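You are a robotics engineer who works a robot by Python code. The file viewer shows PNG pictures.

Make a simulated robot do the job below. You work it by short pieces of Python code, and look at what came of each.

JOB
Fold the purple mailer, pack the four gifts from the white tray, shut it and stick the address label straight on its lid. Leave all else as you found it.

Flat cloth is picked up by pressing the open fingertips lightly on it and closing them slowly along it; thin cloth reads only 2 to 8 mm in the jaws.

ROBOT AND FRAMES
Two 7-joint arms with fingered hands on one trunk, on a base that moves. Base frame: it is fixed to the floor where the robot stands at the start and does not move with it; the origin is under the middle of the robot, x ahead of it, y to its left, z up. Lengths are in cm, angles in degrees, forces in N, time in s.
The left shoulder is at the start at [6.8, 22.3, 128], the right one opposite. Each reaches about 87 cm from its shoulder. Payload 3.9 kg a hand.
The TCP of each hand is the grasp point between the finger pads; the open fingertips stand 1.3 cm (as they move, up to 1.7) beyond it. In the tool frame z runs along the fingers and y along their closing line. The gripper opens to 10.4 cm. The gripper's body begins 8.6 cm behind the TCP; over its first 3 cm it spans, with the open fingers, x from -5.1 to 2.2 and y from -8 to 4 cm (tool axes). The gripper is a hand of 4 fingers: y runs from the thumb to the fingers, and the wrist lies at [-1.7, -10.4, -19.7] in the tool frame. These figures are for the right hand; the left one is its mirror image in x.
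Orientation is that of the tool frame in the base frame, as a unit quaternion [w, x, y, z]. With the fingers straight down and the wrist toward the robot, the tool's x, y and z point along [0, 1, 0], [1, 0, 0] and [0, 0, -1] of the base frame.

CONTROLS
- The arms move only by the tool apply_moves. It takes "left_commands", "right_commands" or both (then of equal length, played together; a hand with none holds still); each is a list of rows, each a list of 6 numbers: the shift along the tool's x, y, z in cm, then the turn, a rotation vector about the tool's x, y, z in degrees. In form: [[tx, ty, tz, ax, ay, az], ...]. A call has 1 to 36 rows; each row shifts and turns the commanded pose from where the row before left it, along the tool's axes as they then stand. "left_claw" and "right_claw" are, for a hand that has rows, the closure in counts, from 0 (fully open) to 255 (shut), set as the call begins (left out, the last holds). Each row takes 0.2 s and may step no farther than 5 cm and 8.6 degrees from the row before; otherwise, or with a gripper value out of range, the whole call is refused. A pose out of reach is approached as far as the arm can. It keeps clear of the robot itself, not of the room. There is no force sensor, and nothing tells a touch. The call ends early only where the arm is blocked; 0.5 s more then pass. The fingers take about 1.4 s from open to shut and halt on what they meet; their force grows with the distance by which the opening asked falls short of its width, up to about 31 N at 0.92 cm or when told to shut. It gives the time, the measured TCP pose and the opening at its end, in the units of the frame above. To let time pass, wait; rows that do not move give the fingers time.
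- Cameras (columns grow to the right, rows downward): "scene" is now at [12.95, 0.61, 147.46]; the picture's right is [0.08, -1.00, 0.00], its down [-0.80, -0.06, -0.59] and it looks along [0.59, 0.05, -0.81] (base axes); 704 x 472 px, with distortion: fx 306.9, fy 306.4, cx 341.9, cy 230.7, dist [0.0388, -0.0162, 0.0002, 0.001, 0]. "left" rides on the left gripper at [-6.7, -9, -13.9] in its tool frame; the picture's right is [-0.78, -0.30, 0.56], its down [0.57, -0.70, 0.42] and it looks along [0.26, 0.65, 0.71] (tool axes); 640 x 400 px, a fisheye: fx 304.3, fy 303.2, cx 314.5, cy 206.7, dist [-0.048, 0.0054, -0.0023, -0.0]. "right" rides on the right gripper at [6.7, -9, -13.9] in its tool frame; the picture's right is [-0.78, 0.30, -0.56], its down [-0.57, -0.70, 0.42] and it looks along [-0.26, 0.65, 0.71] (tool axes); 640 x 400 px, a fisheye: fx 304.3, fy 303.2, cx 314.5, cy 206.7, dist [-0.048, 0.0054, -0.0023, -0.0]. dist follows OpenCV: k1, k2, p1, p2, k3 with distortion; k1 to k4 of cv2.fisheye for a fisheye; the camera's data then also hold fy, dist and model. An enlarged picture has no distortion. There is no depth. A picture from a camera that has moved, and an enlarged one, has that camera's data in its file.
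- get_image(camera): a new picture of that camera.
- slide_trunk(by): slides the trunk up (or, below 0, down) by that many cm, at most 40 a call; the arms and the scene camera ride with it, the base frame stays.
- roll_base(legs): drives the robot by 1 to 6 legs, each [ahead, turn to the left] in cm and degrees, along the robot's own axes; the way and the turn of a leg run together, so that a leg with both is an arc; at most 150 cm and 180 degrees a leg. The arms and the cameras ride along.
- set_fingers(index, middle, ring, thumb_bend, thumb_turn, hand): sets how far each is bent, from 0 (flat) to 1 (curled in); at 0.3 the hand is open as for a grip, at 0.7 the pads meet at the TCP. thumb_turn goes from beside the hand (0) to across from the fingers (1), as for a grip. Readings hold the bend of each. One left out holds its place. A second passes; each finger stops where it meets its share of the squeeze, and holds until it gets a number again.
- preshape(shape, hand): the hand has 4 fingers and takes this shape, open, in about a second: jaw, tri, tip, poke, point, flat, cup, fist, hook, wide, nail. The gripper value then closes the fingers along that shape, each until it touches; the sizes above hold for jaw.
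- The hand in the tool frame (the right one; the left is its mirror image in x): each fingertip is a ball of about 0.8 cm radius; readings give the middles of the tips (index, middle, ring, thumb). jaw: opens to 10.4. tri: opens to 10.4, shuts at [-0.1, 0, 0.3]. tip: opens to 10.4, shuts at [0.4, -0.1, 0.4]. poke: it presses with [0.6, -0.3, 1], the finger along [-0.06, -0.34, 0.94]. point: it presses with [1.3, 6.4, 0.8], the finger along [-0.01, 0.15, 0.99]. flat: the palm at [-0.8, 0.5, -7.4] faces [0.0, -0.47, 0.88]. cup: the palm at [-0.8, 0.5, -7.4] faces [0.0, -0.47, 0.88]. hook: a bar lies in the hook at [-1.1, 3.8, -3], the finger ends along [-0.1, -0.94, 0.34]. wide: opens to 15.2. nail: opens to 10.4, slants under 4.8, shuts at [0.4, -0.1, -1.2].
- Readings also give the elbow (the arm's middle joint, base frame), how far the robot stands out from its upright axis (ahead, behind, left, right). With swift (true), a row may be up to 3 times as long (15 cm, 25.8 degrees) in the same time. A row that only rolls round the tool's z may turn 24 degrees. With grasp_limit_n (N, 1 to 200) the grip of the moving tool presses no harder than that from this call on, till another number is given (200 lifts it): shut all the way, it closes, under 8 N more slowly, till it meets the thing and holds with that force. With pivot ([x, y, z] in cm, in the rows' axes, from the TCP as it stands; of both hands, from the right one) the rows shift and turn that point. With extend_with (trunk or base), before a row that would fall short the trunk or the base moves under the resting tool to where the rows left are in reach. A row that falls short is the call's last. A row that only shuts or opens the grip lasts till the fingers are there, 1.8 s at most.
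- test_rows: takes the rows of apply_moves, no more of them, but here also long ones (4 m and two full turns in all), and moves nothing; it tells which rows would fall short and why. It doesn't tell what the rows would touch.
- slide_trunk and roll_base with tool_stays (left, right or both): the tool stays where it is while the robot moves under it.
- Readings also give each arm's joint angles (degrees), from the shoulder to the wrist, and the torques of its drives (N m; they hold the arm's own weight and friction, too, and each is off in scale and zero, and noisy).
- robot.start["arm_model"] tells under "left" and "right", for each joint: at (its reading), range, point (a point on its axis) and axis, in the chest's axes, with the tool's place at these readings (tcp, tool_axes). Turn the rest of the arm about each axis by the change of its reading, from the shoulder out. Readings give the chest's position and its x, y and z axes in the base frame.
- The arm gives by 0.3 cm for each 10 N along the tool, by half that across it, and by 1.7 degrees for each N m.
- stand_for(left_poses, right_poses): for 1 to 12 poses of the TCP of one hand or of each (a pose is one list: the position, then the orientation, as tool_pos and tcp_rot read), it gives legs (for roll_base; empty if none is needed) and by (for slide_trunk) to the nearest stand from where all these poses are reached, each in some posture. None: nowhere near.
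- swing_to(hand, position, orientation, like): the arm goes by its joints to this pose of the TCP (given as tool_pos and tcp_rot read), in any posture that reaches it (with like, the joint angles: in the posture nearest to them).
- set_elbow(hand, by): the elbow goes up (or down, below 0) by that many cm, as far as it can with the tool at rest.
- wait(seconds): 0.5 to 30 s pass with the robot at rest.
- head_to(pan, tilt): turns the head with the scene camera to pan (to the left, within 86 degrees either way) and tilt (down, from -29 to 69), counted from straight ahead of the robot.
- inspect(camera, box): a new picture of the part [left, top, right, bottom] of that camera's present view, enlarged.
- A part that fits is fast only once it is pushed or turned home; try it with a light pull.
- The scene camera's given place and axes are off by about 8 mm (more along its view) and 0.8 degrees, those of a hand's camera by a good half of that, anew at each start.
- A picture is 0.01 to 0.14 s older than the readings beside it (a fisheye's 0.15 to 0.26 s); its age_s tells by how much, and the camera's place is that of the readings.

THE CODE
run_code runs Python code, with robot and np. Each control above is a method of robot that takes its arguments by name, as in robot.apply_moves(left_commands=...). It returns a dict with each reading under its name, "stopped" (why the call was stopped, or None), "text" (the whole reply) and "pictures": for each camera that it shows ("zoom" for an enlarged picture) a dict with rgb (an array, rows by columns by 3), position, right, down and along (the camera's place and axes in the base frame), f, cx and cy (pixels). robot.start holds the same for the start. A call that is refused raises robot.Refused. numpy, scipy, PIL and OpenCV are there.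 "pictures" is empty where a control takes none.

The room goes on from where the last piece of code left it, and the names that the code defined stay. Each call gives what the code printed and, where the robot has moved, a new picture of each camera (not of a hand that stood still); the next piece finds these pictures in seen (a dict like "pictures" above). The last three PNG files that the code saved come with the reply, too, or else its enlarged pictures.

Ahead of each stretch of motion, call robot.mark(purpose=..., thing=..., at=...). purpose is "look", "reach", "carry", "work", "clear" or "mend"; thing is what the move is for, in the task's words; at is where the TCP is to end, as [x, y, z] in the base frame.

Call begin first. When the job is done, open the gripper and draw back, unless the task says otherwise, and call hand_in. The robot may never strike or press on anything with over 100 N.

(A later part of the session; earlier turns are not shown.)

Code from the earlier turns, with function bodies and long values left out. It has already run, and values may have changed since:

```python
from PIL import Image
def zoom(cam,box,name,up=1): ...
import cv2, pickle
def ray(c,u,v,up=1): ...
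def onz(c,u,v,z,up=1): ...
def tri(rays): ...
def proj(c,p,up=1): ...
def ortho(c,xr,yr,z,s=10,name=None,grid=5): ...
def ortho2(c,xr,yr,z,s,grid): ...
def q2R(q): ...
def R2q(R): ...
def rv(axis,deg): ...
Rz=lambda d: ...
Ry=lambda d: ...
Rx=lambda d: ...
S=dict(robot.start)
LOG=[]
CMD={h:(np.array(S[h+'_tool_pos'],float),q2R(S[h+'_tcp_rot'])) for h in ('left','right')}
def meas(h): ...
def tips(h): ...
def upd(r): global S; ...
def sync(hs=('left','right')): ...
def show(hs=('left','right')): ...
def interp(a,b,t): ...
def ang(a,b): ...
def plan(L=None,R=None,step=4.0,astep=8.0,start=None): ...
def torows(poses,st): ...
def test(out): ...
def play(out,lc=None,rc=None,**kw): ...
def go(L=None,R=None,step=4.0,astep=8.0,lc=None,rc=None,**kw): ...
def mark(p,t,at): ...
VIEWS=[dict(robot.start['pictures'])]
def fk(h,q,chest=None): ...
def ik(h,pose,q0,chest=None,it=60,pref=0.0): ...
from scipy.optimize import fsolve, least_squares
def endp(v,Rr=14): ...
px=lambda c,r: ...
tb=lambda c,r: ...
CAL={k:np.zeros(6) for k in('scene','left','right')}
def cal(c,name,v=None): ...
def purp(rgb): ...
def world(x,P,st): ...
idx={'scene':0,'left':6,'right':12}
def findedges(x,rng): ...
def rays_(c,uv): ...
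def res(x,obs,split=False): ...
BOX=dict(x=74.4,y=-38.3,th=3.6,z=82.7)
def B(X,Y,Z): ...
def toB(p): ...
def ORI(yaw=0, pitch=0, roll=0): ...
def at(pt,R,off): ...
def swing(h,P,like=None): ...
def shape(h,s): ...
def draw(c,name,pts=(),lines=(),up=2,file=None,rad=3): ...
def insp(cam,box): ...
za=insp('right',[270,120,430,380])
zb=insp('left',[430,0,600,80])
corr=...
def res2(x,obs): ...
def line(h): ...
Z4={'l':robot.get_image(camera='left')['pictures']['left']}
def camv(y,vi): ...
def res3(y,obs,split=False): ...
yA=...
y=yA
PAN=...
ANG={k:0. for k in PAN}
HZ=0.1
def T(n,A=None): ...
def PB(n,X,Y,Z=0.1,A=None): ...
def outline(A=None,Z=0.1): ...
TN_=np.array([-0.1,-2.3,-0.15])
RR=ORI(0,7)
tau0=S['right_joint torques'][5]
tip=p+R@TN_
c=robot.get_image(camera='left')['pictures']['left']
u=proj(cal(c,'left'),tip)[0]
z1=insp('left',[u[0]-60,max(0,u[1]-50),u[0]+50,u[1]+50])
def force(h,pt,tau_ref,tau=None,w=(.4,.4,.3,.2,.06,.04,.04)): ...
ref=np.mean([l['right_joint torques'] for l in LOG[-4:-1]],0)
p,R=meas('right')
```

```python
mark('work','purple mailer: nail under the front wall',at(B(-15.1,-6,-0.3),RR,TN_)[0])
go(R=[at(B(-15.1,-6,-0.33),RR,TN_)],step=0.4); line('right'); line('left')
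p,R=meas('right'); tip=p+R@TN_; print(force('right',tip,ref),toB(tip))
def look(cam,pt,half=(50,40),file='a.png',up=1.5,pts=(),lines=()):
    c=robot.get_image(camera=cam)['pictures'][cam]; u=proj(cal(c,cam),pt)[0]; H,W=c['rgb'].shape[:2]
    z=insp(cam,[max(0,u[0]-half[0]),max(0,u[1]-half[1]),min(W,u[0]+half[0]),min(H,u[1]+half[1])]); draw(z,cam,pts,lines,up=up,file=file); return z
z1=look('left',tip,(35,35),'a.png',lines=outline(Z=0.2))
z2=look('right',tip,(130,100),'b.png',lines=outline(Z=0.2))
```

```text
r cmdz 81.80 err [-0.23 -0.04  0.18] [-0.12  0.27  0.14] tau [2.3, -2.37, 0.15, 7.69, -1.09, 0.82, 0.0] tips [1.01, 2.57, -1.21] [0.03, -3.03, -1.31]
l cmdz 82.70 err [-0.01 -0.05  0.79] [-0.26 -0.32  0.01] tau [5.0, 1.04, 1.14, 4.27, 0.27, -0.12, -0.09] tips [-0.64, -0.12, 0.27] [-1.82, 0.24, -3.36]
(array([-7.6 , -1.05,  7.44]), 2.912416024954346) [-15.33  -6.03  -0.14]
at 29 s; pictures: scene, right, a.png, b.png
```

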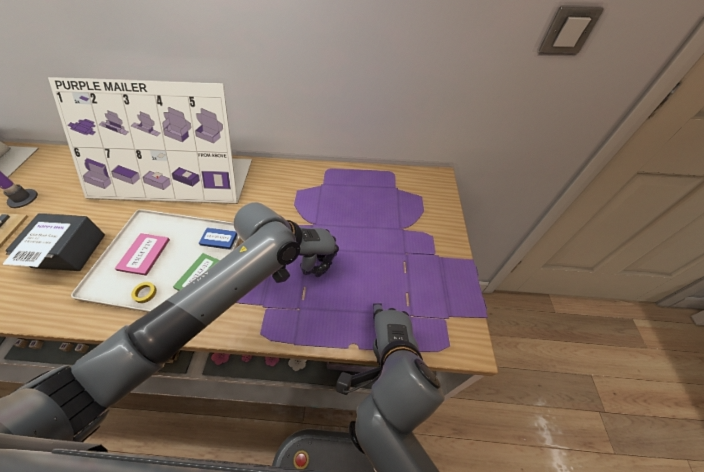

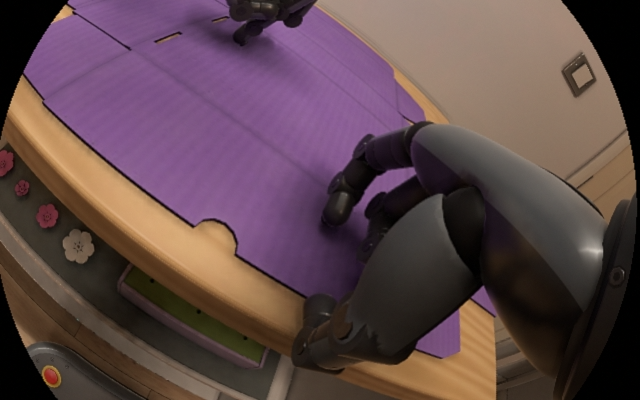

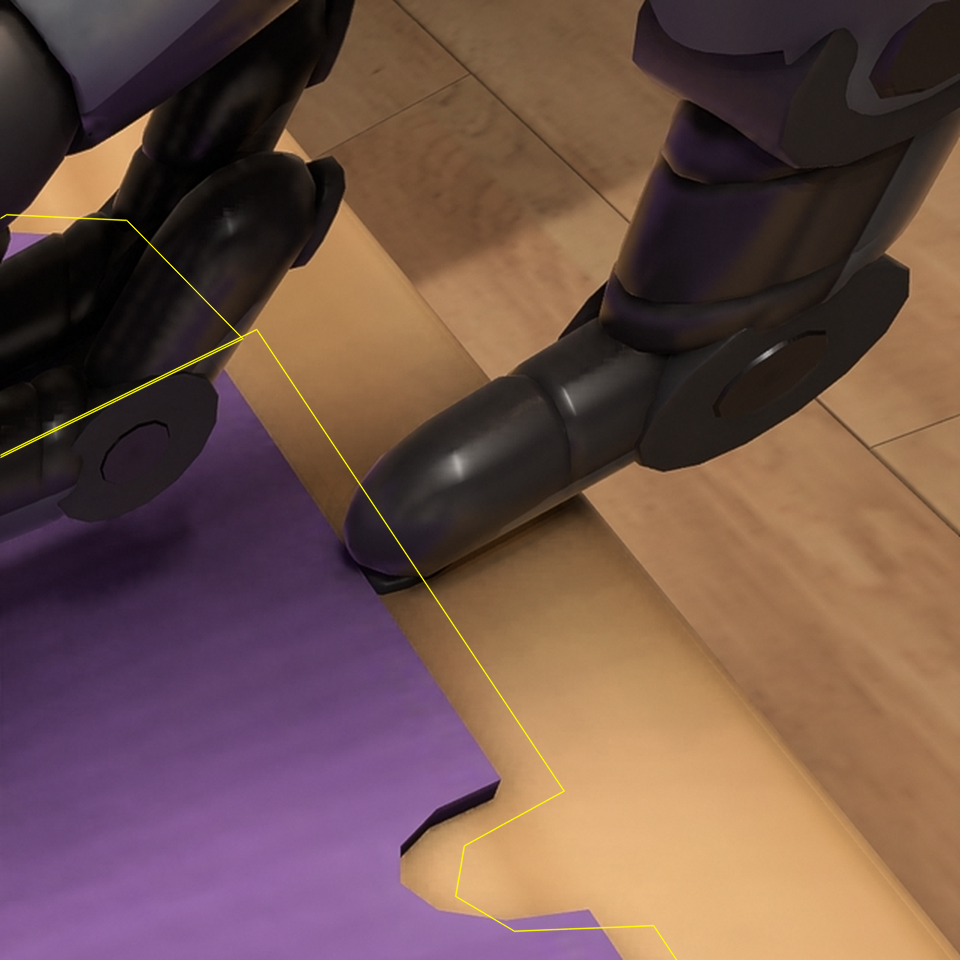

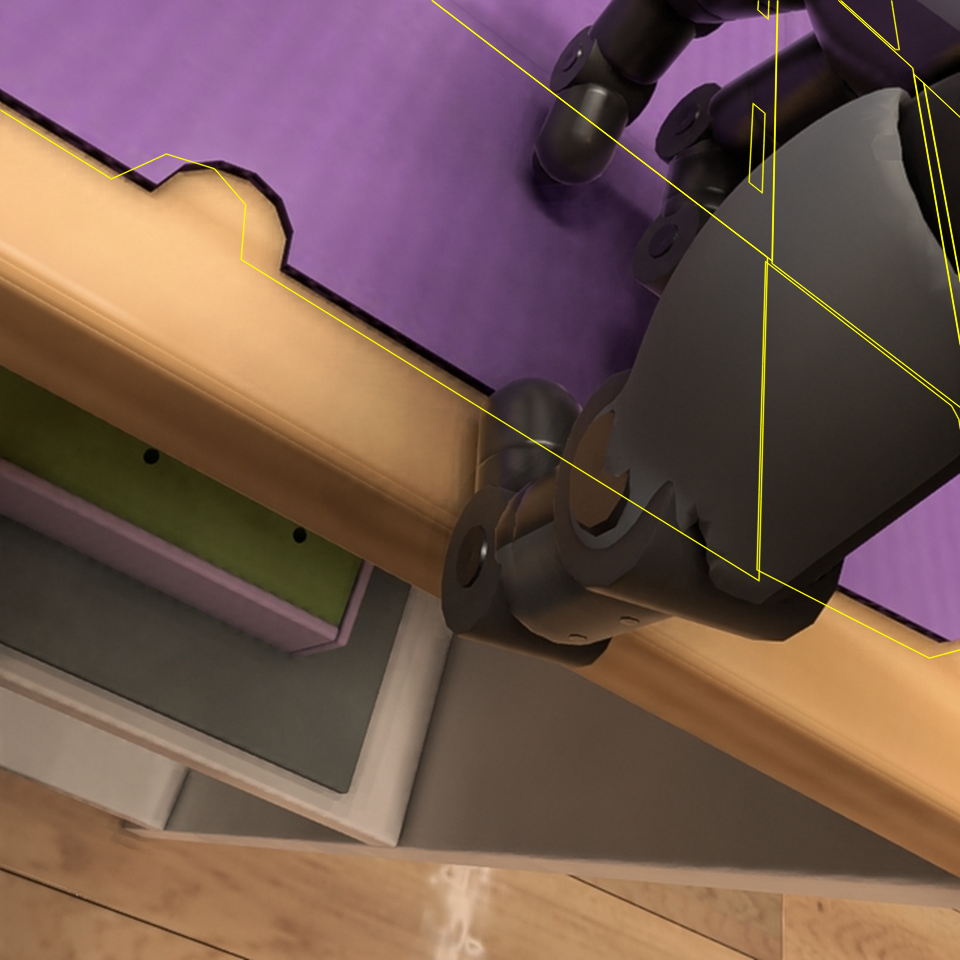

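```python
from scipy import ndimage as ndi
def contour(c,lo=-0.2,maxn=400):
    g=cv2.GaussianBlur(purp(c['rgb']),(0,0),0.7); lum=c['rgb'].astype(np.float32).mean(2)
    Pm=(g>0.22)&(lum>45); Tm=(g<lo)&(lum>45); k=np.ones((7,7),np.uint8)
    near=cv2.dilate(Pm.astype(np.uint8),k)&cv2.dilate(Tm.astype(np.uint8),k)
    th=(0.35+max(lo*2,-0.4))/2; pts=[]
    a,b=g[:,:-1]-th,g[:,1:]-th; r,cc=np.where((a*b<0)&(near[:,:-1]>0)); pts.append(np.c_[cc+a[r,cc]/(a[r,cc]-b[r,cc]),r])
    a,b=g[:-1]-th,g[1:]-th; r,cc=np.where((a*b<0)&(near[:-1]>0)); pts.append(np.c_[cc,r+a[r,cc]/(a[r,cc]-b[r,cc])])
    pts=np.concatenate(pts); rs=np.random.RandomState(0)
    return pts[rs.permutation(len(pts))[:maxn]]
def segs(A,bx):
    Rb=Rz(bx['th']); o=np.array([bx['x'],bx['y'],bx['z']]); a=[];b=[]
    for n,v in PAN.items():
        R,t=T(n,A); P=np.c_[np.array(v[3]),np.full(len(v[3]),0.1)]@R.T+t; a.append(P); b.append(np.roll(P,-1,0))
    for sy in(1,-1):
        for sx in(1,-1):
            P=np.array([(u*sx,w*sy,0.1) for u,w in[(2.5,11.4),(5.83,11.4),(5.83,11.9),(2.5,11.9)]]); a.append(P); b.append(np.roll(P,-1,0))
    return np.concatenate(a)@Rb.T+o,np.concatenate(b)@Rb.T+o
def rayseg(o,d,a,b):
    u=b-a; w=a-o; uu=(u*u).sum(1); du=d@u.T; dw=d@w.T; uw=(u*w).sum(1)
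    t=np.clip((du*dw-uw)/np.maximum(uu-du**2,1e-9),0,1); P=w[None]+t[...,None]*u[None]
    return np.linalg.norm(P-(P*d[:,None]).sum(2)[...,None]*d[:,None],axis=2).min(1)
def fit(cams,free=('x','y','th'),manual=(),gate=(2.0,0.8,0.4),apply=True,lo=-0.2):
    ob=[]
    for name,c in cams:
        cc=cal(c,name); uv=contour(c,lo)
        if len(uv)==0: continue
        d=rays_(cc,uv); ob.append((cc['position'],d/np.linalg.norm(d,axis=1)[:,None]))
    man=[(ray(cal(c,name),u,v,up),pn,xy) for name,c,up,u,v,pn,xy in manual]
    def un(v):
        A=dict(ANG);bx=dict(BOX)
        for k,w in zip(free,v): (bx if k in BOX else A)[k]=float(w)
        return A,bx
    def rs(v,sel):
        A,bx=un(v); a,b=segs(A,bx); r=[rayseg(o,d[s],a,b) for (o,d),s in zip(ob,sel)]
        for (o,d),pn,xy in man:
            P=Rz(bx['th'])@PB(pn,*xy,0.1,A)+[bx['x'],bx['y'],bx['z']]-o; r.append((P-(P@d)*d)*3)
        r.append((np.array(v)-v0)*0.003)
        return np.concatenate(r)
    v=v0=np.array([BOX[k] if k in BOX else ANG[k] for k in free],float)
    for g in gate:
        a,b=segs(*un(v)); sel=[rayseg(o,d,a,b)<g for o,d in ob]
        s=least_squares(rs,v,args=(sel,),loss='soft_l1',f_scale=0.15 if not man else 0.3,diff_step=None,x_scale=[1 if k in BOX else 5 for k in free],max_nfev=30); v=s.x
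    print('fit',{k:round(float(w),2) for k,w in zip(free,v)},'n',[(int(s_.sum()),len(s_)) for s_ in sel],'rms %.2f'%np.sqrt((s.fun**2).mean()), ('man',np.linalg.norm(s.fun[-len(free)-3*len(man):-len(free)].reshape(-1,3),axis=1)/3) if man else '')
    if apply:
        A,bx=un(v); ANG.update(A); BOX.update(bx)
def grab(sbox=(200,130,520,370)):
    return [('scene',insp('scene',sbox))]+[(k,robot.get_image(camera=k)['pictures'][k]) for k in('right','left')]
def over(cams,up=(1.8,1.6,1.6)):
    for (n,c),f,u in zip(cams,('a.png','b.png','c.png'),up): draw(c,n,lines=outline(),up=u,file=f)
C=grab(); fit(C); draw(C[0][1],'scene',lines=outline(),file='a.png')
p,R=meas('right'); print(toB(p+R@TN_),toB(CMD['right'][0]+CMD['right'][1]@TN_))
refL=np.array([9.27,1.1,4.9,8.1,-0.42,0.62,-0.02]); print(force('left',tips('left')[0],refL),toB(tips('left')[0]))
```

```text
fit {'x': 75.48, 'y': -38.65, 'th': 4.19} n [(400, 400), (399, 400), (397, 400)] rms 0.12 
[-15.72  -5.52  -0.14] [-15.49  -5.5   -0.33]
(array([ 0.19,  3.39, 12.41]), 1.260778402580699) [1.21 8.09 1.22]
at 29 s; pictures: a.png
```

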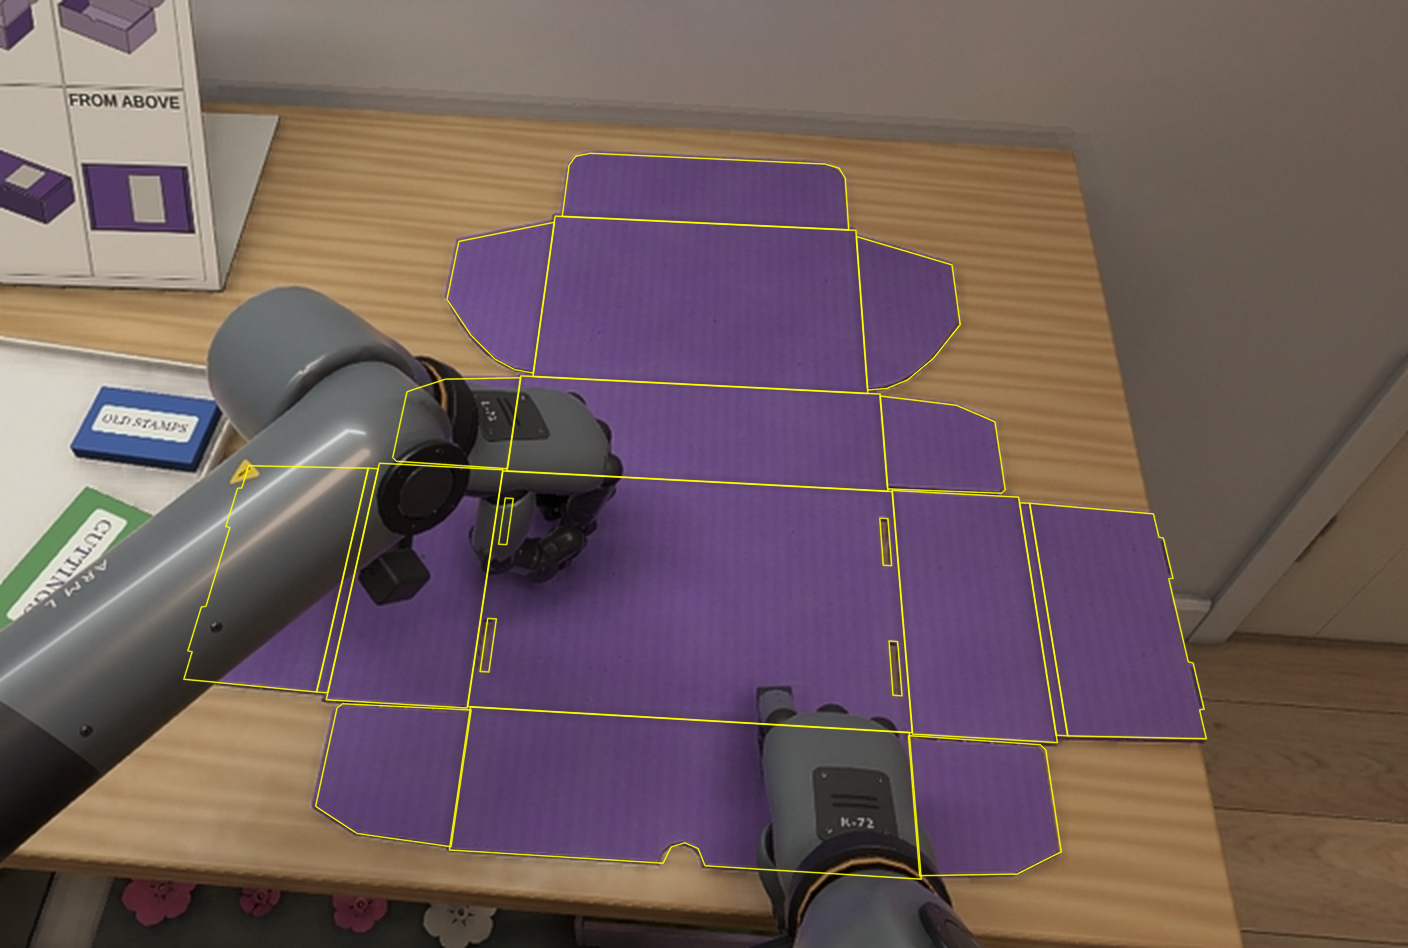

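```python
RR=CMD['right'][1]
def arcF(a,r,Y=-5.5,z0=0.0): return B(-7.92-r*np.cos(np.radians(a)),Y,z0+r*np.sin(np.radians(a)))
mark('work','purple mailer: fold the front wall up',at(arcF(22,7.5),RR,TN_)[0])
go(R=[at(arcF(a,r),RR,TN_) for a,r in ((2,7.6),(7,7.6),(14,7.55),(22,7.5))],step=0.8); line('right'); line('left')
p,R=meas('right'); tip=p+R@TN_; print(force('right',tip,ref),toB(tip))
z1=look('left',tip,(60,60),'a.png')
```

```text
r cmdz 84.94 err [-0.   -0.07  0.06] [-0.11 -0.06  0.06] tau [1.11, -2.58, -0.83, 9.43, -1.39, 0.47, 0.0] tips [1.01, 2.57, -1.21] [0.09, -2.77, -1.33]
l cmdz 82.70 err [ 0.11 -0.26  0.97] [-0.7  -0.45 -0.1 ] tau [4.0, 1.08, -0.43, 2.11, 0.11, -0.42, -0.15] tips [-0.84, 0.95, 0.57] [-0.68, -0.35, -4.01]
(array([-0.98,  0.2 , -0.06]), 2.877827130682906) [-14.88  -5.57   2.87]
at 31 s; pictures: scene, right, a.png
```

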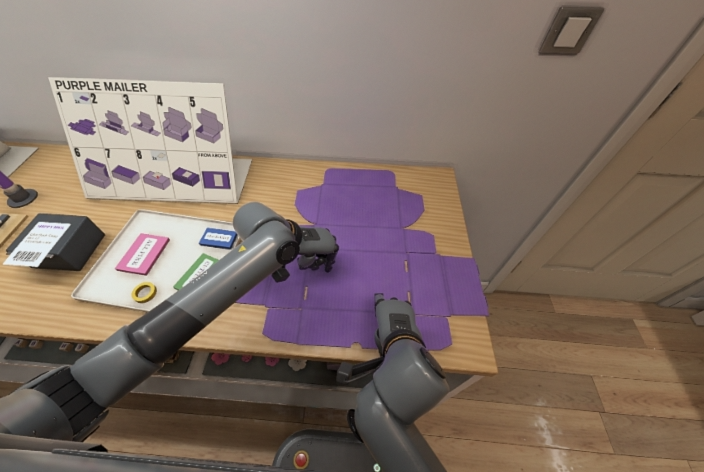

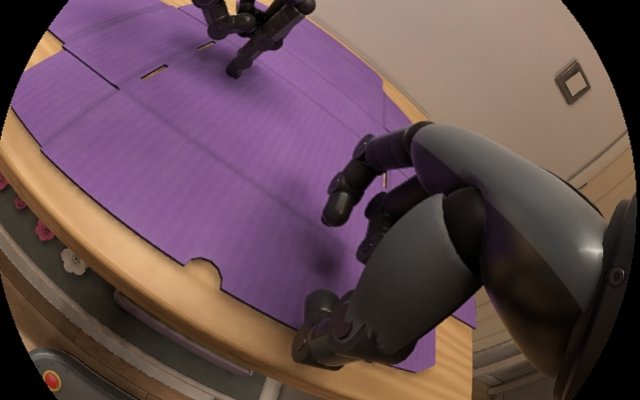

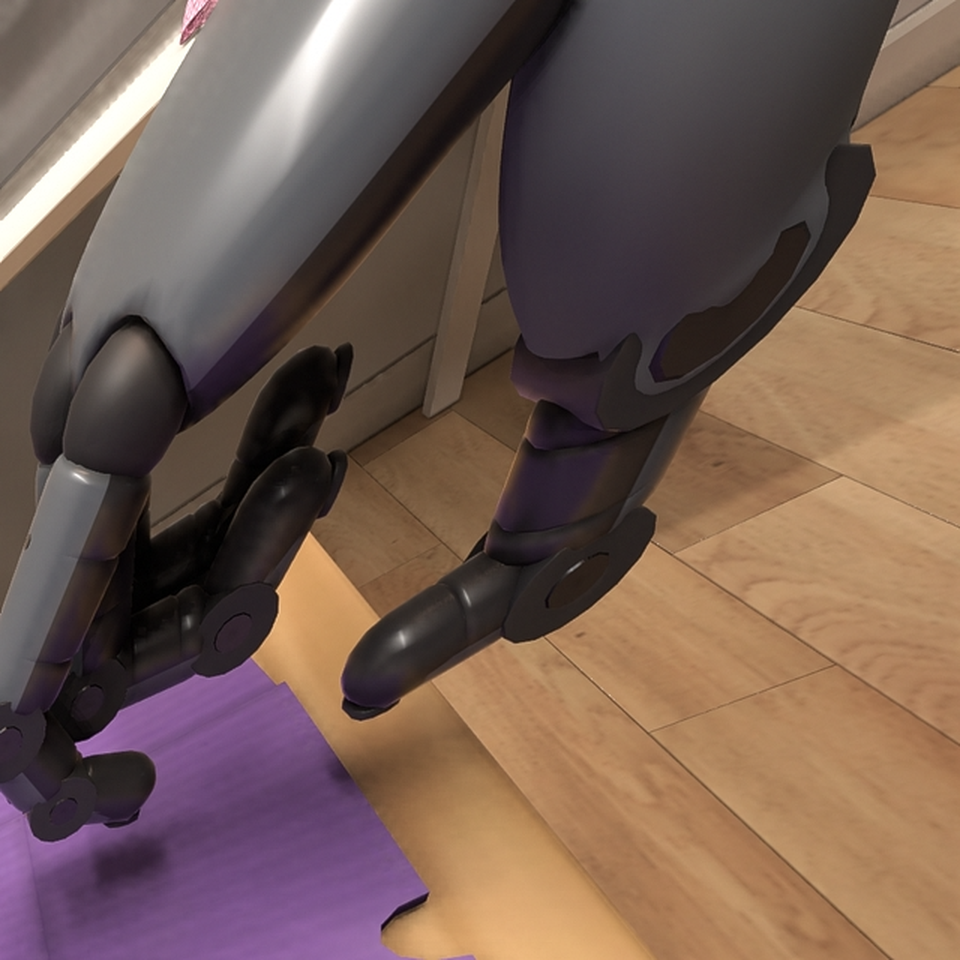

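```python
C=grab(); fit(C); show(['left']); print(force('left',tips('left')[0],refL),toB(tips('left')[0]))
z=look('right',tips('left')[0]+[0,0,3],(70,60),'a.png',pts=tips('left'))
for l in LOG[3:]: print(l['clock'],l['left_bend'],l['left_fingertips'][0],l['left_fingertips'][3],l['left_joint torques'][3],l['left_tool_pos'])
```

```text
fit {'x': 75.83, 'y': -38.99, 'th': 4.83} n [(396, 400), (395, 400), (400, 400)] rms 0.19 
left tcp [ 76.81 -30.45  83.67] err [ 0.11 -0.26  0.97] [-0.7  -0.45 -0.1 ] w 0.02 poke bend [0.63, 0.93, 0.95, 1.0, 1.0] 
   q [11.4, 28.9, -35.3, 106.0, 42.4, -60.8, -20.0] elbow [41.04, -4.58, 102.62] 
   tau [4.0, 1.08, -0.43, 2.11, 0.11, -0.42, -0.15] 
   tips [[-0.84, 0.95, 0.57], [1.09, -0.39, -4.48], [3.06, -0.67, -5.45], [-0.68, -0.35, -4.01]]
(array([-1.67,  5.01, 18.56]), 2.844797499933552) [1.42 7.18 1.11]
13.4 [0.74, 0.9, 0.92, 1.0, 0.84] [-0.5, -0.85, 0.01] [-1.71, 0.21, -3.35] 5.42 [68.54, -5.0, 106.83]
16.0 [0.74, 0.93, 0.95, 1.0, 0.85] [-0.52, -1.05, -0.17] [-1.82, 0.04, -3.44] 5.31 [68.56, -5.01, 106.83]
18.6 [0.74, 0.93, 0.95, 1.0, 0.85] [-0.52, -1.05, -0.17] [-1.82, 0.04, -3.44] 8.18 [75.9, -30.32, 86.72]
19.5 [0.74, 0.93, 0.95, 1.0, 0.85] [-0.52, -1.05, -0.17] [-1.82, 0.04, -3.44] 8.35 [76.59, -30.23, 84.18]
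20.2 [0.74, 0.93, 0.95, 1.0, 0.85] [-0.52, -1.05, -0.17] [-1.82, 0.04, -3.44] 8.42 [76.75, -30.25, 83.93]
20.9 [0.75, 0.93, 0.95, 1.0, 0.85] [-0.52, -1.05, -0.17] [-1.82, 0.04, -3.44] 8.08 [76.66, -30.29, 83.43]
21.6 [0.75, 0.93, 0.95, 1.0, 0.85] [-0.52, -1.05, -0.17] [-1.82, 0.04, -3.44] 8.0 [76.62, -30.17, 83.2]
22.3 [0.74, 0.93, 0.95, 1.0, 0.85] [-0.52, -1.05, -0.17] [-1.73, -0.06, -3.35] 8.15 [76.77, -30.29, 82.94]
23.0 [0.76, 0.93, 0.95, 1.0, 0.85] [-0.58, -1.43, -0.36] [-1.78, 0.14, -3.33] 6.94 [76.75, -30.22, 82.89]
24.8 [0.75, 0.93, 0.95, 1.0, 0.84] [-0.54, -0.82, -0.07] [-1.82, 0.27, -3.3] 5.36 [76.75, -30.32, 83.07]
25.5 [0.72, 0.93, 0.95, 1.0, 0.84] [-0.67, -0.45, 0.21] [-1.82, 0.24, -3.36] 4.63 [76.53, -30.11, 83.36]
26.2 [0.72, 0.93, 0.95, 1.0, 0.84] [-0.67, -0.45, 0.21] [-1.82, 0.24, -3.36] 4.46 [76.55, -30.14, 83.36]
27.7 [0.72, 0.93, 0.95, 1.0, 0.84] [-0.67, -0.45, 0.21] [-1.82, 0.24, -3.36] 4.63 [76.54, -30.13, 83.37]
29.0 [0.71, 0.93, 0.95, 1.0, 0.84] [-0.64, -0.12, 0.27] [-1.82, 0.24, -3.36] 4.27 [76.69, -30.24, 83.49]
30.7 [0.63, 0.93, 0.95, 1.0, 1.0] [-0.84, 0.95, 0.57] [-0.68, -0.35, -4.01] 2.11 [76.81, -30.45, 83.67]
at 31 s; pictures: a.png
```

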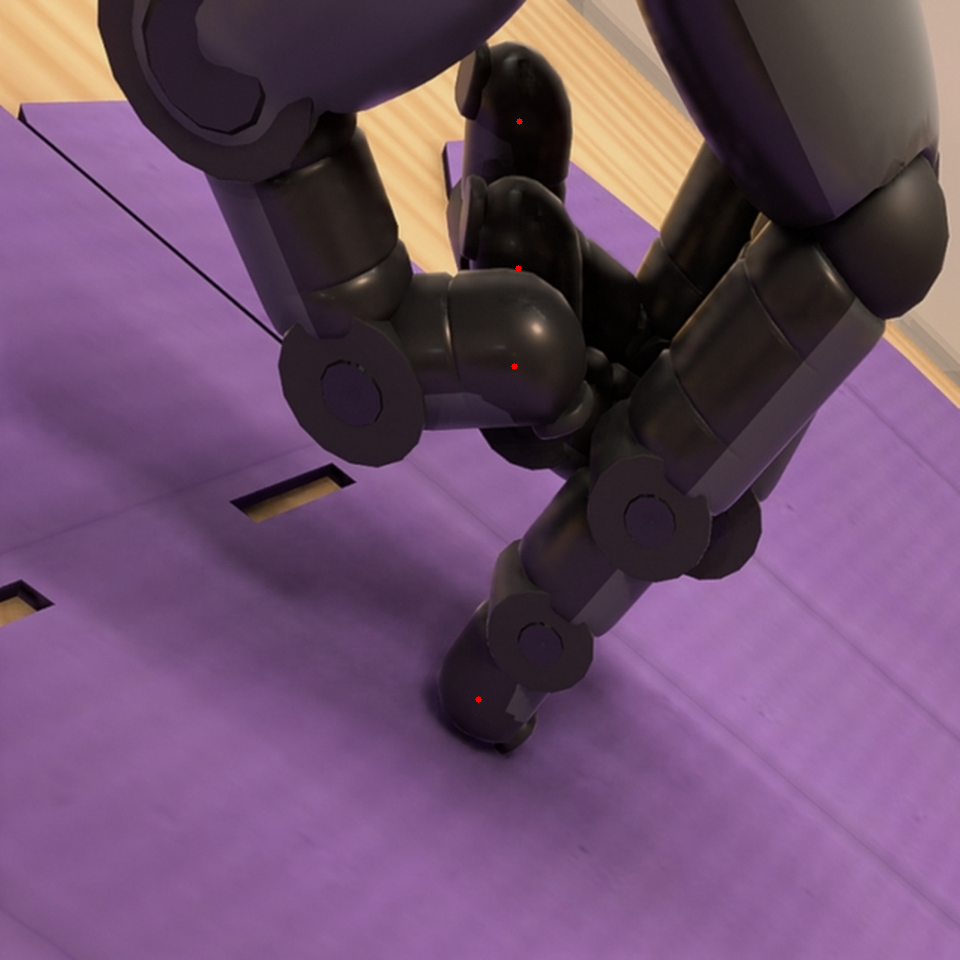

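```python
def orthoB(c,name,Xr,Yr,Z,s=14,file=None,grid=5,frame=None):
    fr=frame or BOX; cc=cal(c,name)
    xs=np.arange(Xr[1],Xr[0],-1/s); ys=np.arange(Yr[1],Yr[0],-1/s); X,Y=np.meshgrid(xs,ys,indexing='ij')
    Pw=np.stack([X.ravel(),Y.ravel(),np.full(X.size,Z)],1)@Rz(fr['th']).T+[fr['x'],fr['y'],fr['z']]
    uv=proj(cc,Pw).reshape(X.shape+(2,)).astype(np.float32); im=cv2.remap(np.ascontiguousarray(c['rgb']),uv[...,0],uv[...,1],cv2.INTER_CUBIC); ov=im.copy()
    for v in np.arange(np.ceil(Xr[0]/grid)*grid,Xr[1],grid):
        r=int(round((Xr[1]-v)*s)); cv2.line(ov,(0,r),(im.shape[1],r),(255,255,255),1); [cv2.putText(i_,'%g'%v,(0,r-2),0,0.45,(255,255,0),1) for i_ in(im,ov)]
    for v in np.arange(np.ceil(Yr[0]/grid)*grid,Yr[1],grid):
        r=int(round((Yr[1]-v)*s)); cv2.line(ov,(r,0),(r,im.shape[0]),(255,255,255),1); [cv2.putText(i_,'%g'%v,(r+2,12),0,0.45,(255,255,0),1) for i_ in(im,ov)]
    im=cv2.addWeighted(im,0.7,ov,0.3,0)
    if file: Image.fromarray(im).save(file)
    return im
TAB=dict(x=75.19,y=-38.46,th=3.1,z=82.0)
orthoB(VIEWS[2]['scene'],'scene',(-25,48),(-35,60),0,14,'a.png',frame=TAB)
orthoB(VIEWS[2]['right'],'right',(-25,48),(-35,0),0,14,'b.png',frame=TAB)
```

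```text
at 31 s; pictures: a.png, b.png
```

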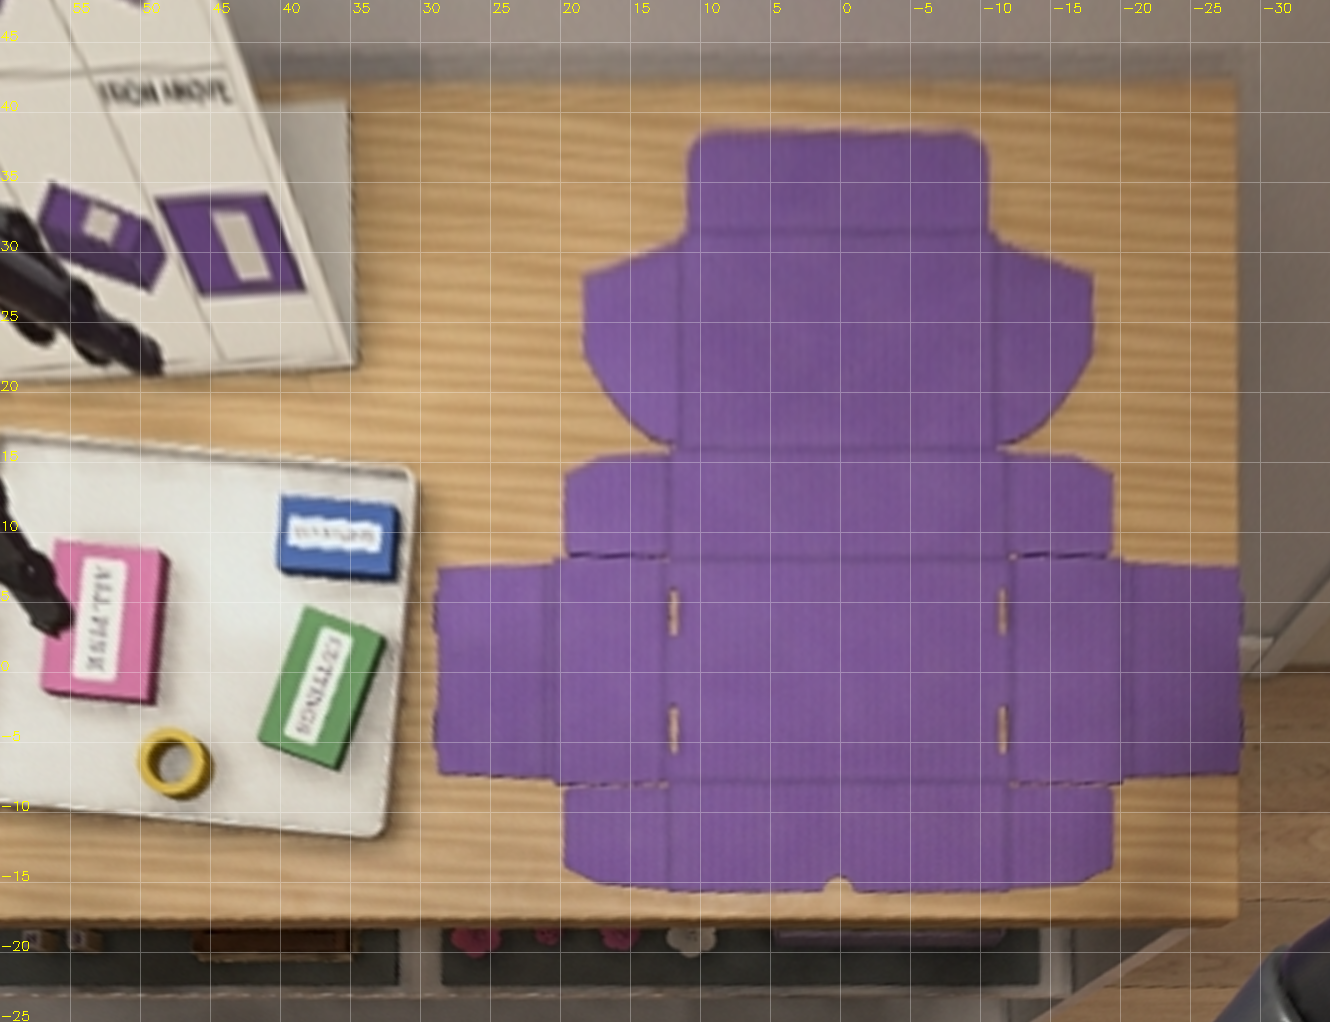

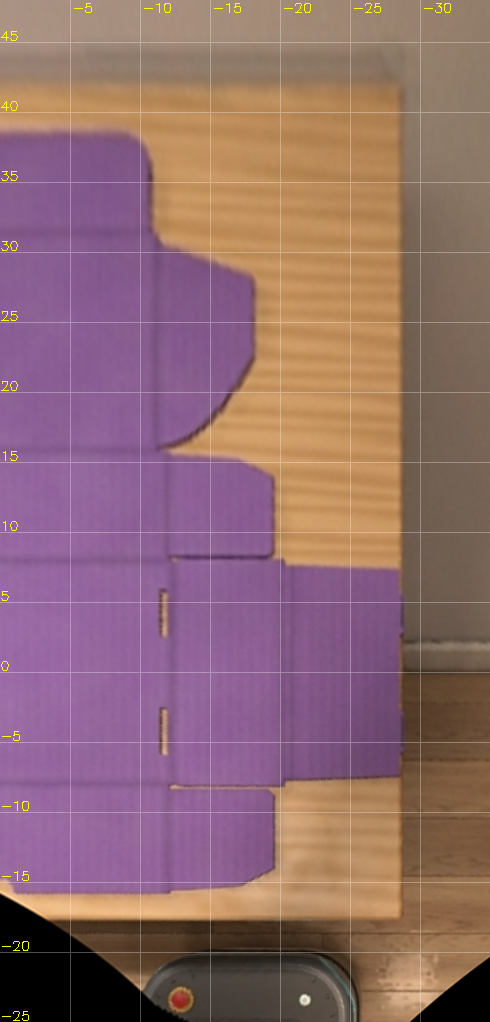

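```python
def TB(X,Y,Z): return Rz(TAB['th'])@np.array([X,Y,Z],float)+[TAB['x'],TAB['y'],TAB['z']]
def toT(p): return (np.array(p,float)-[TAB['x'],TAB['y'],TAB['z']])@Rz(TAB['th'])
RL=ORI(-35,28); RR=ORI(10,0); LT=np.array([-0.7,0.2,0.4])
Lp=at(B(-1,4,2.4),RL,LT); Rp=(B(7,-8,3.2),RR)
out=plan(L=[(CMD['left'][0]+[0,0,2.5],CMD['left'][1]),Lp],R=[(CMD['right'][0]+[4,0,1.5],CMD['right'][1]),Rp],step=3.5)
# test the slide, too
NB=dict(x=TB(-5,-15.7,0)[0],y=TB(-5,-15.7,0)[1],th=TAB['th']-3,z=82.0)
def moved(P,b0,b1):
    Rd=Rz(b1['th']-b0['th']); return (Rd@(P[0]-[b0['x'],b0['y'],0])+[b1['x'],b1['y'],0],Rd@P[1])
t=test(plan(L=[Lp,moved(Lp,BOX,NB)],R=[Rp,moved(Rp,BOX,NB)])); print(t)
if 'short' not in t:
    mark('reach','purple mailer: fingertips on the blank to slide it',Rp[0])
    play(out,rc=0); show(); print(toB(tips('left')),toB(tips('right')))
```

```text
every row is in reach
left fingertips at the last pose, as now bent (base frame): [[70.6, -51.0, 84.6], [68.7, -47.4, 88.5], [69.3, -45.4, 89.1], [68.0, -49.0, 88.1]]
right fingertips at the last pose, as now bent (base frame): [[80.4, -61.0, 86.4], [77.9, -63.6, 89.7], [77.9, -65.5, 90.6], [75.3, -62.8, 86.5]]
left tcp [ 74.6  -34.36  84.61] err [ 0.06 -0.06 -0.05] [-0.15 -0.03 -0.12] w 0.02 poke bend [0.72, 0.93, 0.95, 1.0, 1.0] 
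   q [-17.4, 11.4, -33.1, 112.0, 8.3, -26.7, -8.2] elbow [26.0, -13.73, 99.84] 
   tau [3.99, -2.14, 0.22, 9.48, -0.56, 0.97, -0.01] 
   tips [[-0.72, 0.0, 0.2], [1.09, -0.39, -4.48], [3.06, -0.67, -5.45], [-0.68, -0.35, -4.01]]
right tcp [ 83.43 -46.51  85.18] err [-0.05 -0.14 -0.02] [-0.02  0.16  0.03] w 10.02 nail bend [0.33, 0.93, 0.95, 0.31, 0.98] 
   q [8.9, 13.3, -30.7, 99.8, 1.0, -66.2, 25.2] elbow [42.99, -66.02, 100.43] 
   tau [9.54, -0.32, 2.93, 9.39, -1.19, 0.48, -0.01] 
   tips [[1.18, 5.34, 0.37], [-1.05, -0.27, -4.45], [-2.97, -0.72, -5.41], [-0.05, -5.93, 0.11]]
[[-1.18  4.07  2.44]
 [-2.22  7.03  6.38]
 [-1.66  9.04  7.1 ]
 [-3.02  5.43  5.98]] [[ 11.99  -6.04   2.8 ]
 [  6.87  -9.21   7.63]
 [  6.76 -11.18   8.59]
 [  1.11  -9.21   3.09]]
at 33 s; pictures: scene, right, left
```

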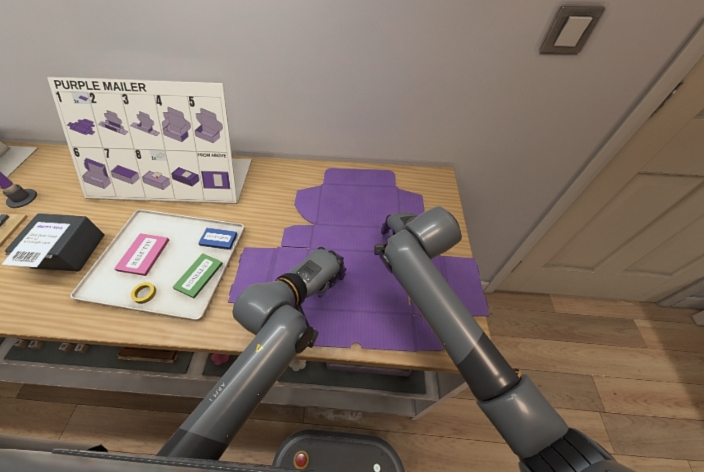

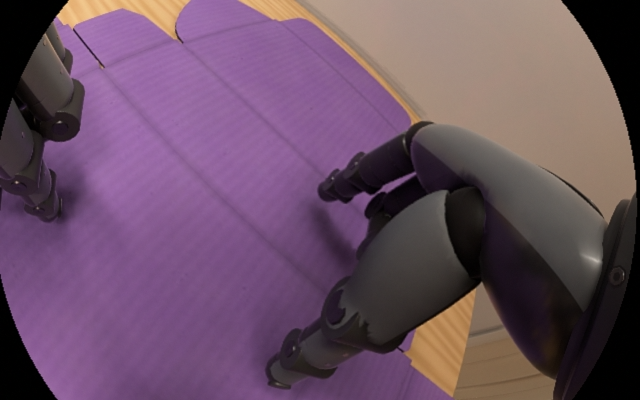

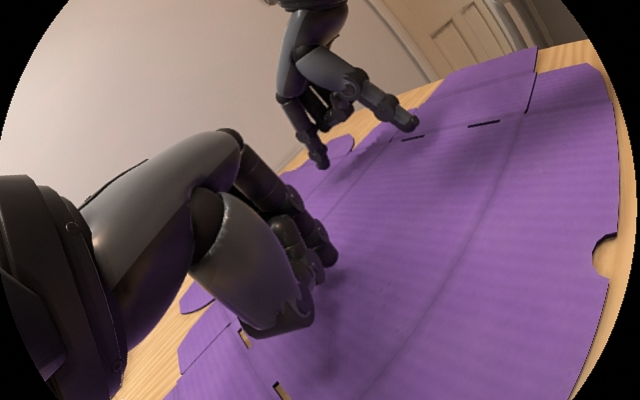

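```python
refL=np.array(S['left_joint torques']); refR=np.array(S['right_joint torques'])
def dz(h,d): return (CMD[h][0]+[0,0,d],CMD[h][1])
def forces(il=0,ir=0):
    print('FL',force('left',tips('left')[il],refL),toB(tips('left')[il]),'| FR',force('right',tips('right')[ir],refR),toB(tips('right')[ir]))
go(L=[dz('left',-1.75)],R=[dz('right',-1.95)],step=0.7); line('left'); line('right'); forces()
```

```text
l cmdz 82.91 err [ 0.11 -0.18  0.25] [-0.37 -0.32 -0.23] tau [2.17, -1.47, 0.54, 6.87, -0.49, 0.05, -0.12] tips [-0.67, 0.12, 0.39] [-0.68, -0.35, -4.01]
r cmdz 83.25 err [ 0.12 -0.07  0.13] [-0.    0.    0.03] tau [9.89, -0.86, 2.87, 9.06, -1.11, 0.42, -0.02] tips [1.26, 5.89, 0.29] [-0.05, -5.93, 0.11]
FL (array([-0.42, -0.38,  5.01]), 1.6556558455529025) [-0.95  3.88  0.88] | FR (array([-0.19, -0.21,  0.65]), 2.0359618515864657) [12.69 -5.81  1.09]
at 35 s; pictures: scene, right, left
```

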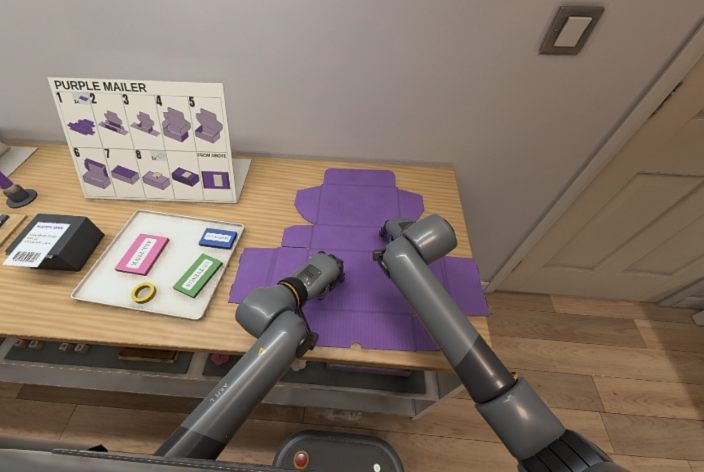

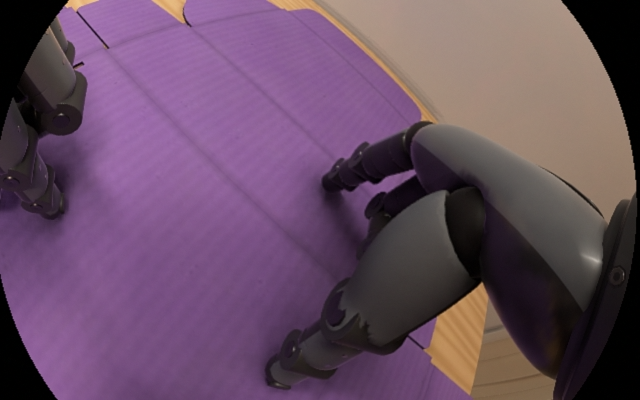

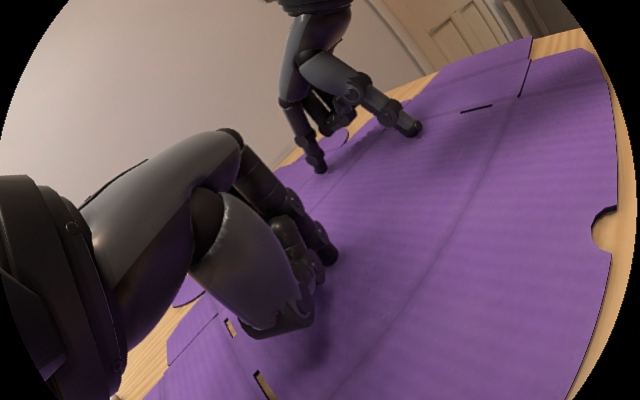

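```python
C=grab(); fit(C)
Lp=dz('left',-0.15); Rp=dz('right',-0.33)
mark('work','purple mailer: slide it over the table corner',moved(Lp,BOX,NB)[0])
mid={k:BOX[k]+(NB[k]-BOX[k])*0.06 for k in NB}
go(L=[Lp,moved(Lp,BOX,mid),moved(Lp,BOX,NB)],R=[Rp,moved(Rp,BOX,mid),moved(Rp,BOX,NB)],step=[1,0.5,1.3]); line('left'); line('right')
BOX.update(NB); C=grab((250,150,570,390)); fit(C,gate=(4,2,0.8,0.4)); draw(C[0][1],'scene',lines=outline(),file='a.png'); print(toT(B(0,0,0)),BOX['th']-TAB['th'])
```

```text
fit {'x': 75.9, 'y': -38.75, 'th': 4.62} n [(398, 400), (400, 400), (351, 400)] rms 0.17 
l cmdz 82.76 err [ 0.11 -0.    0.37] [-0.34 -0.09  0.19] tau [1.22, -5.7, -3.12, 6.7, -0.23, 0.15, -0.04] tips [-0.66, -0.05, 0.23] [-0.7, -0.45, -3.98]
r cmdz 82.92 err [0.2  0.19 0.4 ] [ 0.13 -0.56  0.08] tau [3.28, 4.33, 3.92, 6.77, -0.92, -0.48, -0.15] tips [1.23, 5.3, 0.42] [0.07, -6.0, 0.13]
fit {'x': 74.54, 'y': -52.96, 'th': 5.0} n [(116, 400), (188, 400), (282, 400)] rms 0.19 
[ -1.43 -14.44   0.  ] 1.9033431136687073
at 40 s; pictures: scene, right, left, a.png
```

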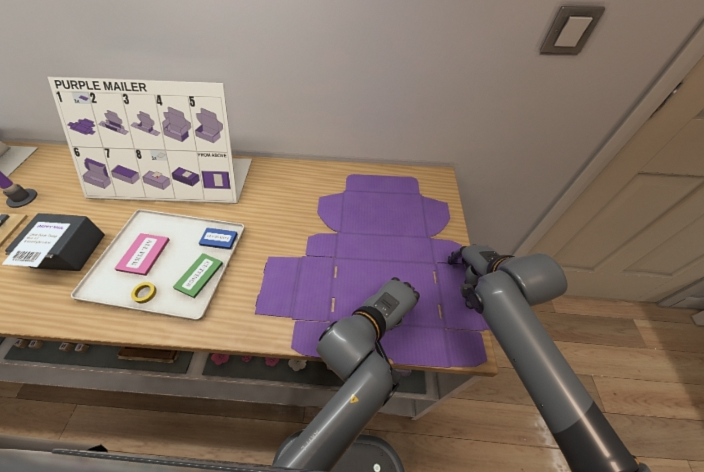

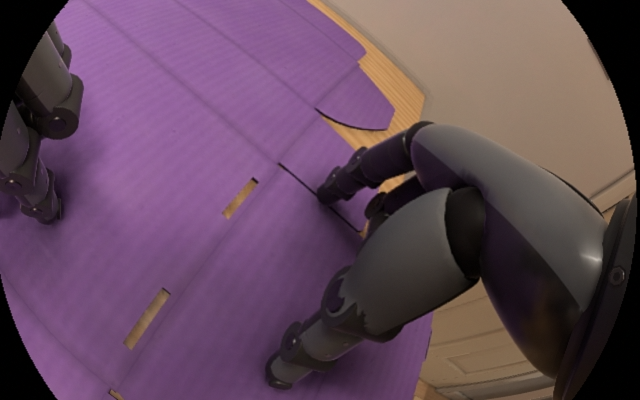

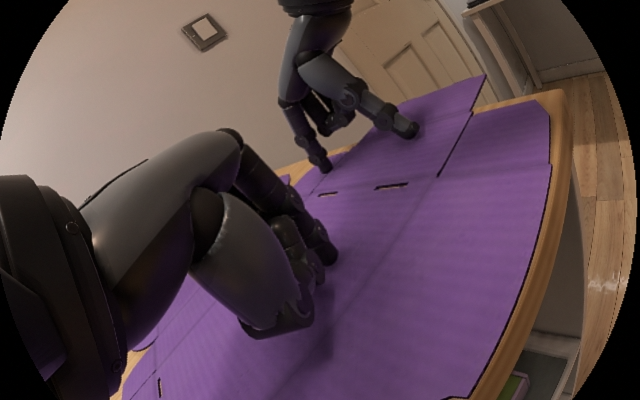

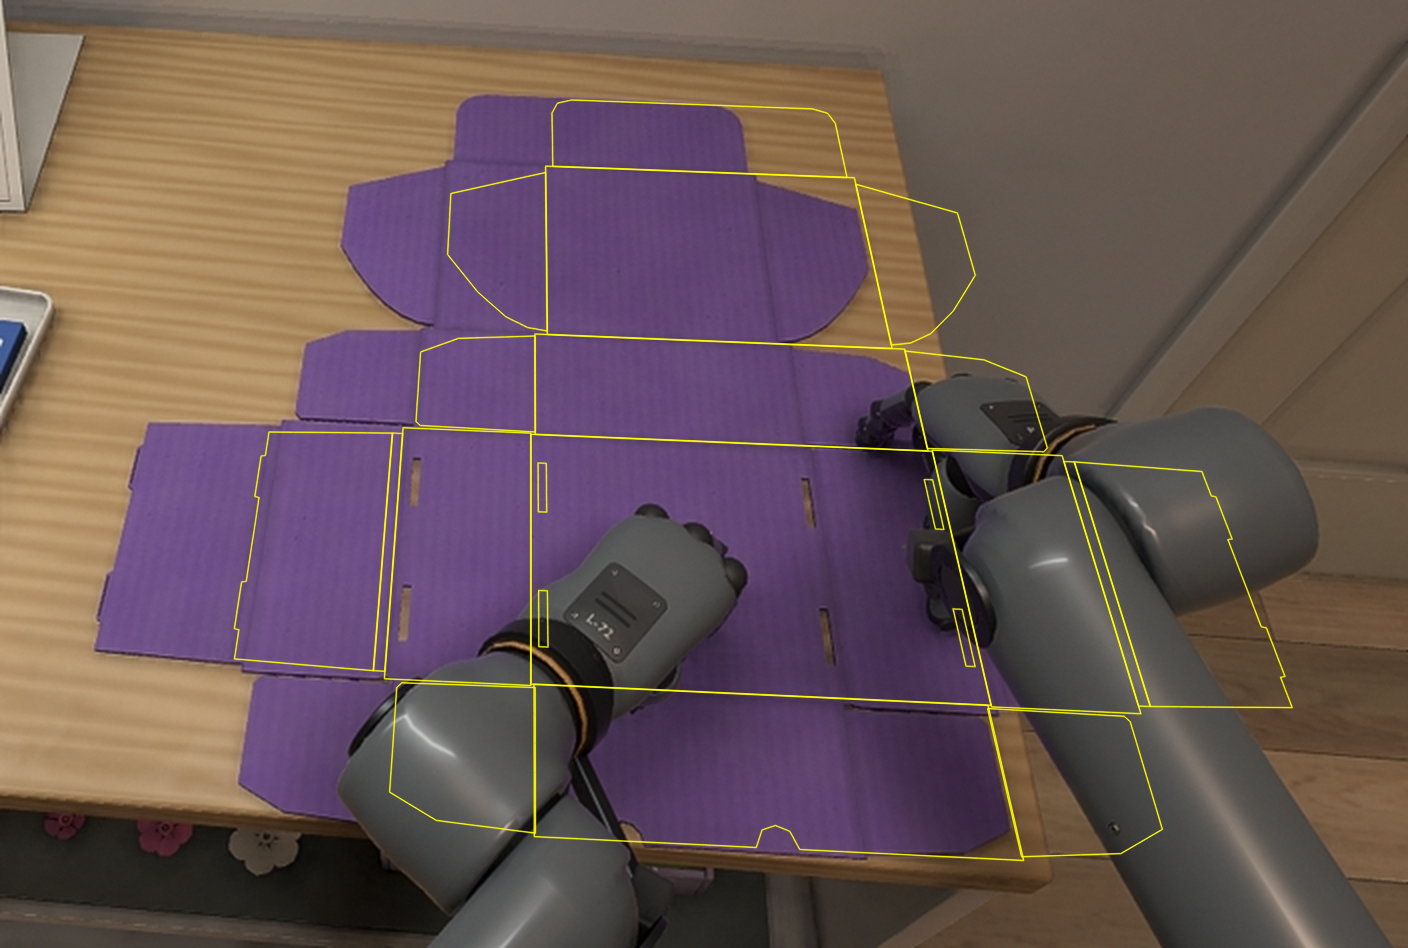

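```python
BOX.update(x=74.3,y=-45.3,th=4.5); fit(C,gate=(3,1.5,0.8,0.4)); print(toT(B(0,0,0)),BOX['th']-TAB['th'])
RL=ORI(-35,28); RR=ORI(15,28); LT=np.array([-0.7,0.1,0.3]); RT=np.array([0.7,0.1,0.3])
Lp=at(B(-1,4,2.6),RL,LT); Rp=at(B(19,-5,2.8),RR,RT)
t=test(plan(L=[Lp,moved(Lp,BOX,NB)],R=[Rp,moved(Rp,BOX,NB)])); print(t)
if 'short' not in t:
    mark('mend','purple mailer: set the finger pads on it anew',Lp[0])
    go(L=[dz('left',2.2),interp(dz('left',2.2),Lp,0.5)],R=[dz('right',3),(dz('right',4)[0]+[4,3,0],CMD['right'][1])],step=3)
    upd(robot.set_fingers(thumb_bend=1.0,hand='right')); shape('right','poke')
    go(L=[Lp],R=[Rp],step=3); show(); print(toB(tips('left')),toB(tips('right')))
```

```text
fit {'x': 73.91, 'y': -45.48, 'th': 4.43} n [(385, 400), (383, 400), (374, 400)] rms 0.17 
[-1.66 -6.94  0.  ] 1.3311742035153054
every row is in reach
left fingertips at the last pose, as now bent (base frame): [[70.0, -50.4, 84.6], [68.9, -47.5, 88.6], [69.4, -45.5, 89.2], [68.1, -49.1, 88.2]]
right fingertips at the last pose, as now bent (base frame): [[94.1, -57.9, 86.9], [88.0, -61.9, 88.9], [87.7, -63.9, 89.5], [84.9, -61.4, 82.1]]
left tcp [ 72.62 -40.95  84.83] err [-0.14 -0.1   0.01] [-0.21 -0.03 -0.16] w 0.02 poke bend [0.71, 0.93, 0.95, 1.0, 1.0] 
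   q [-16.6, 8.9, -42.3, 107.4, -12.9, -24.6, 10.4] elbow [26.55, -15.32, 99.4] 
   tau [2.79, -3.7, -0.77, 9.61, -0.77, 0.9, -0.02] 
   tips [[-0.66, -0.05, 0.23], [1.09, -0.39, -4.48], [3.06, -0.67, -5.45], [-0.7, -0.45, -3.98]]
right tcp [ 93.38 -49.9   84.94] err [ 0.12 -0.17 -0.08] [ 0.1  -0.06 -0.27] w 0.0 poke bend [0.71, 0.93, 0.95, 1.0, 1.0] 
   q [8.4, 12.9, -22.7, 84.7, -1.1, -23.2, 17.9] elbow [42.85, -66.46, 100.06] 
   tau [10.48, 0.64, 2.9, 9.65, -0.97, 0.79, -0.03] 
   tips [[0.72, 0.04, 0.25], [-1.15, -0.39, -4.57], [-2.97, -0.73, -5.43], [0.6, -0.22, -4.01]]
[[-1.27  4.04  2.61]
 [-2.31  6.93  6.59]
 [-1.75  8.95  7.31]
 [-3.19  5.36  6.13]] [[19.03 -5.18  2.74]
 [16.95 -7.66  6.79]
 [16.73 -9.6   7.38]
 [16.9  -5.87  6.38]]
at 49 s; pictures: scene, right, left
```

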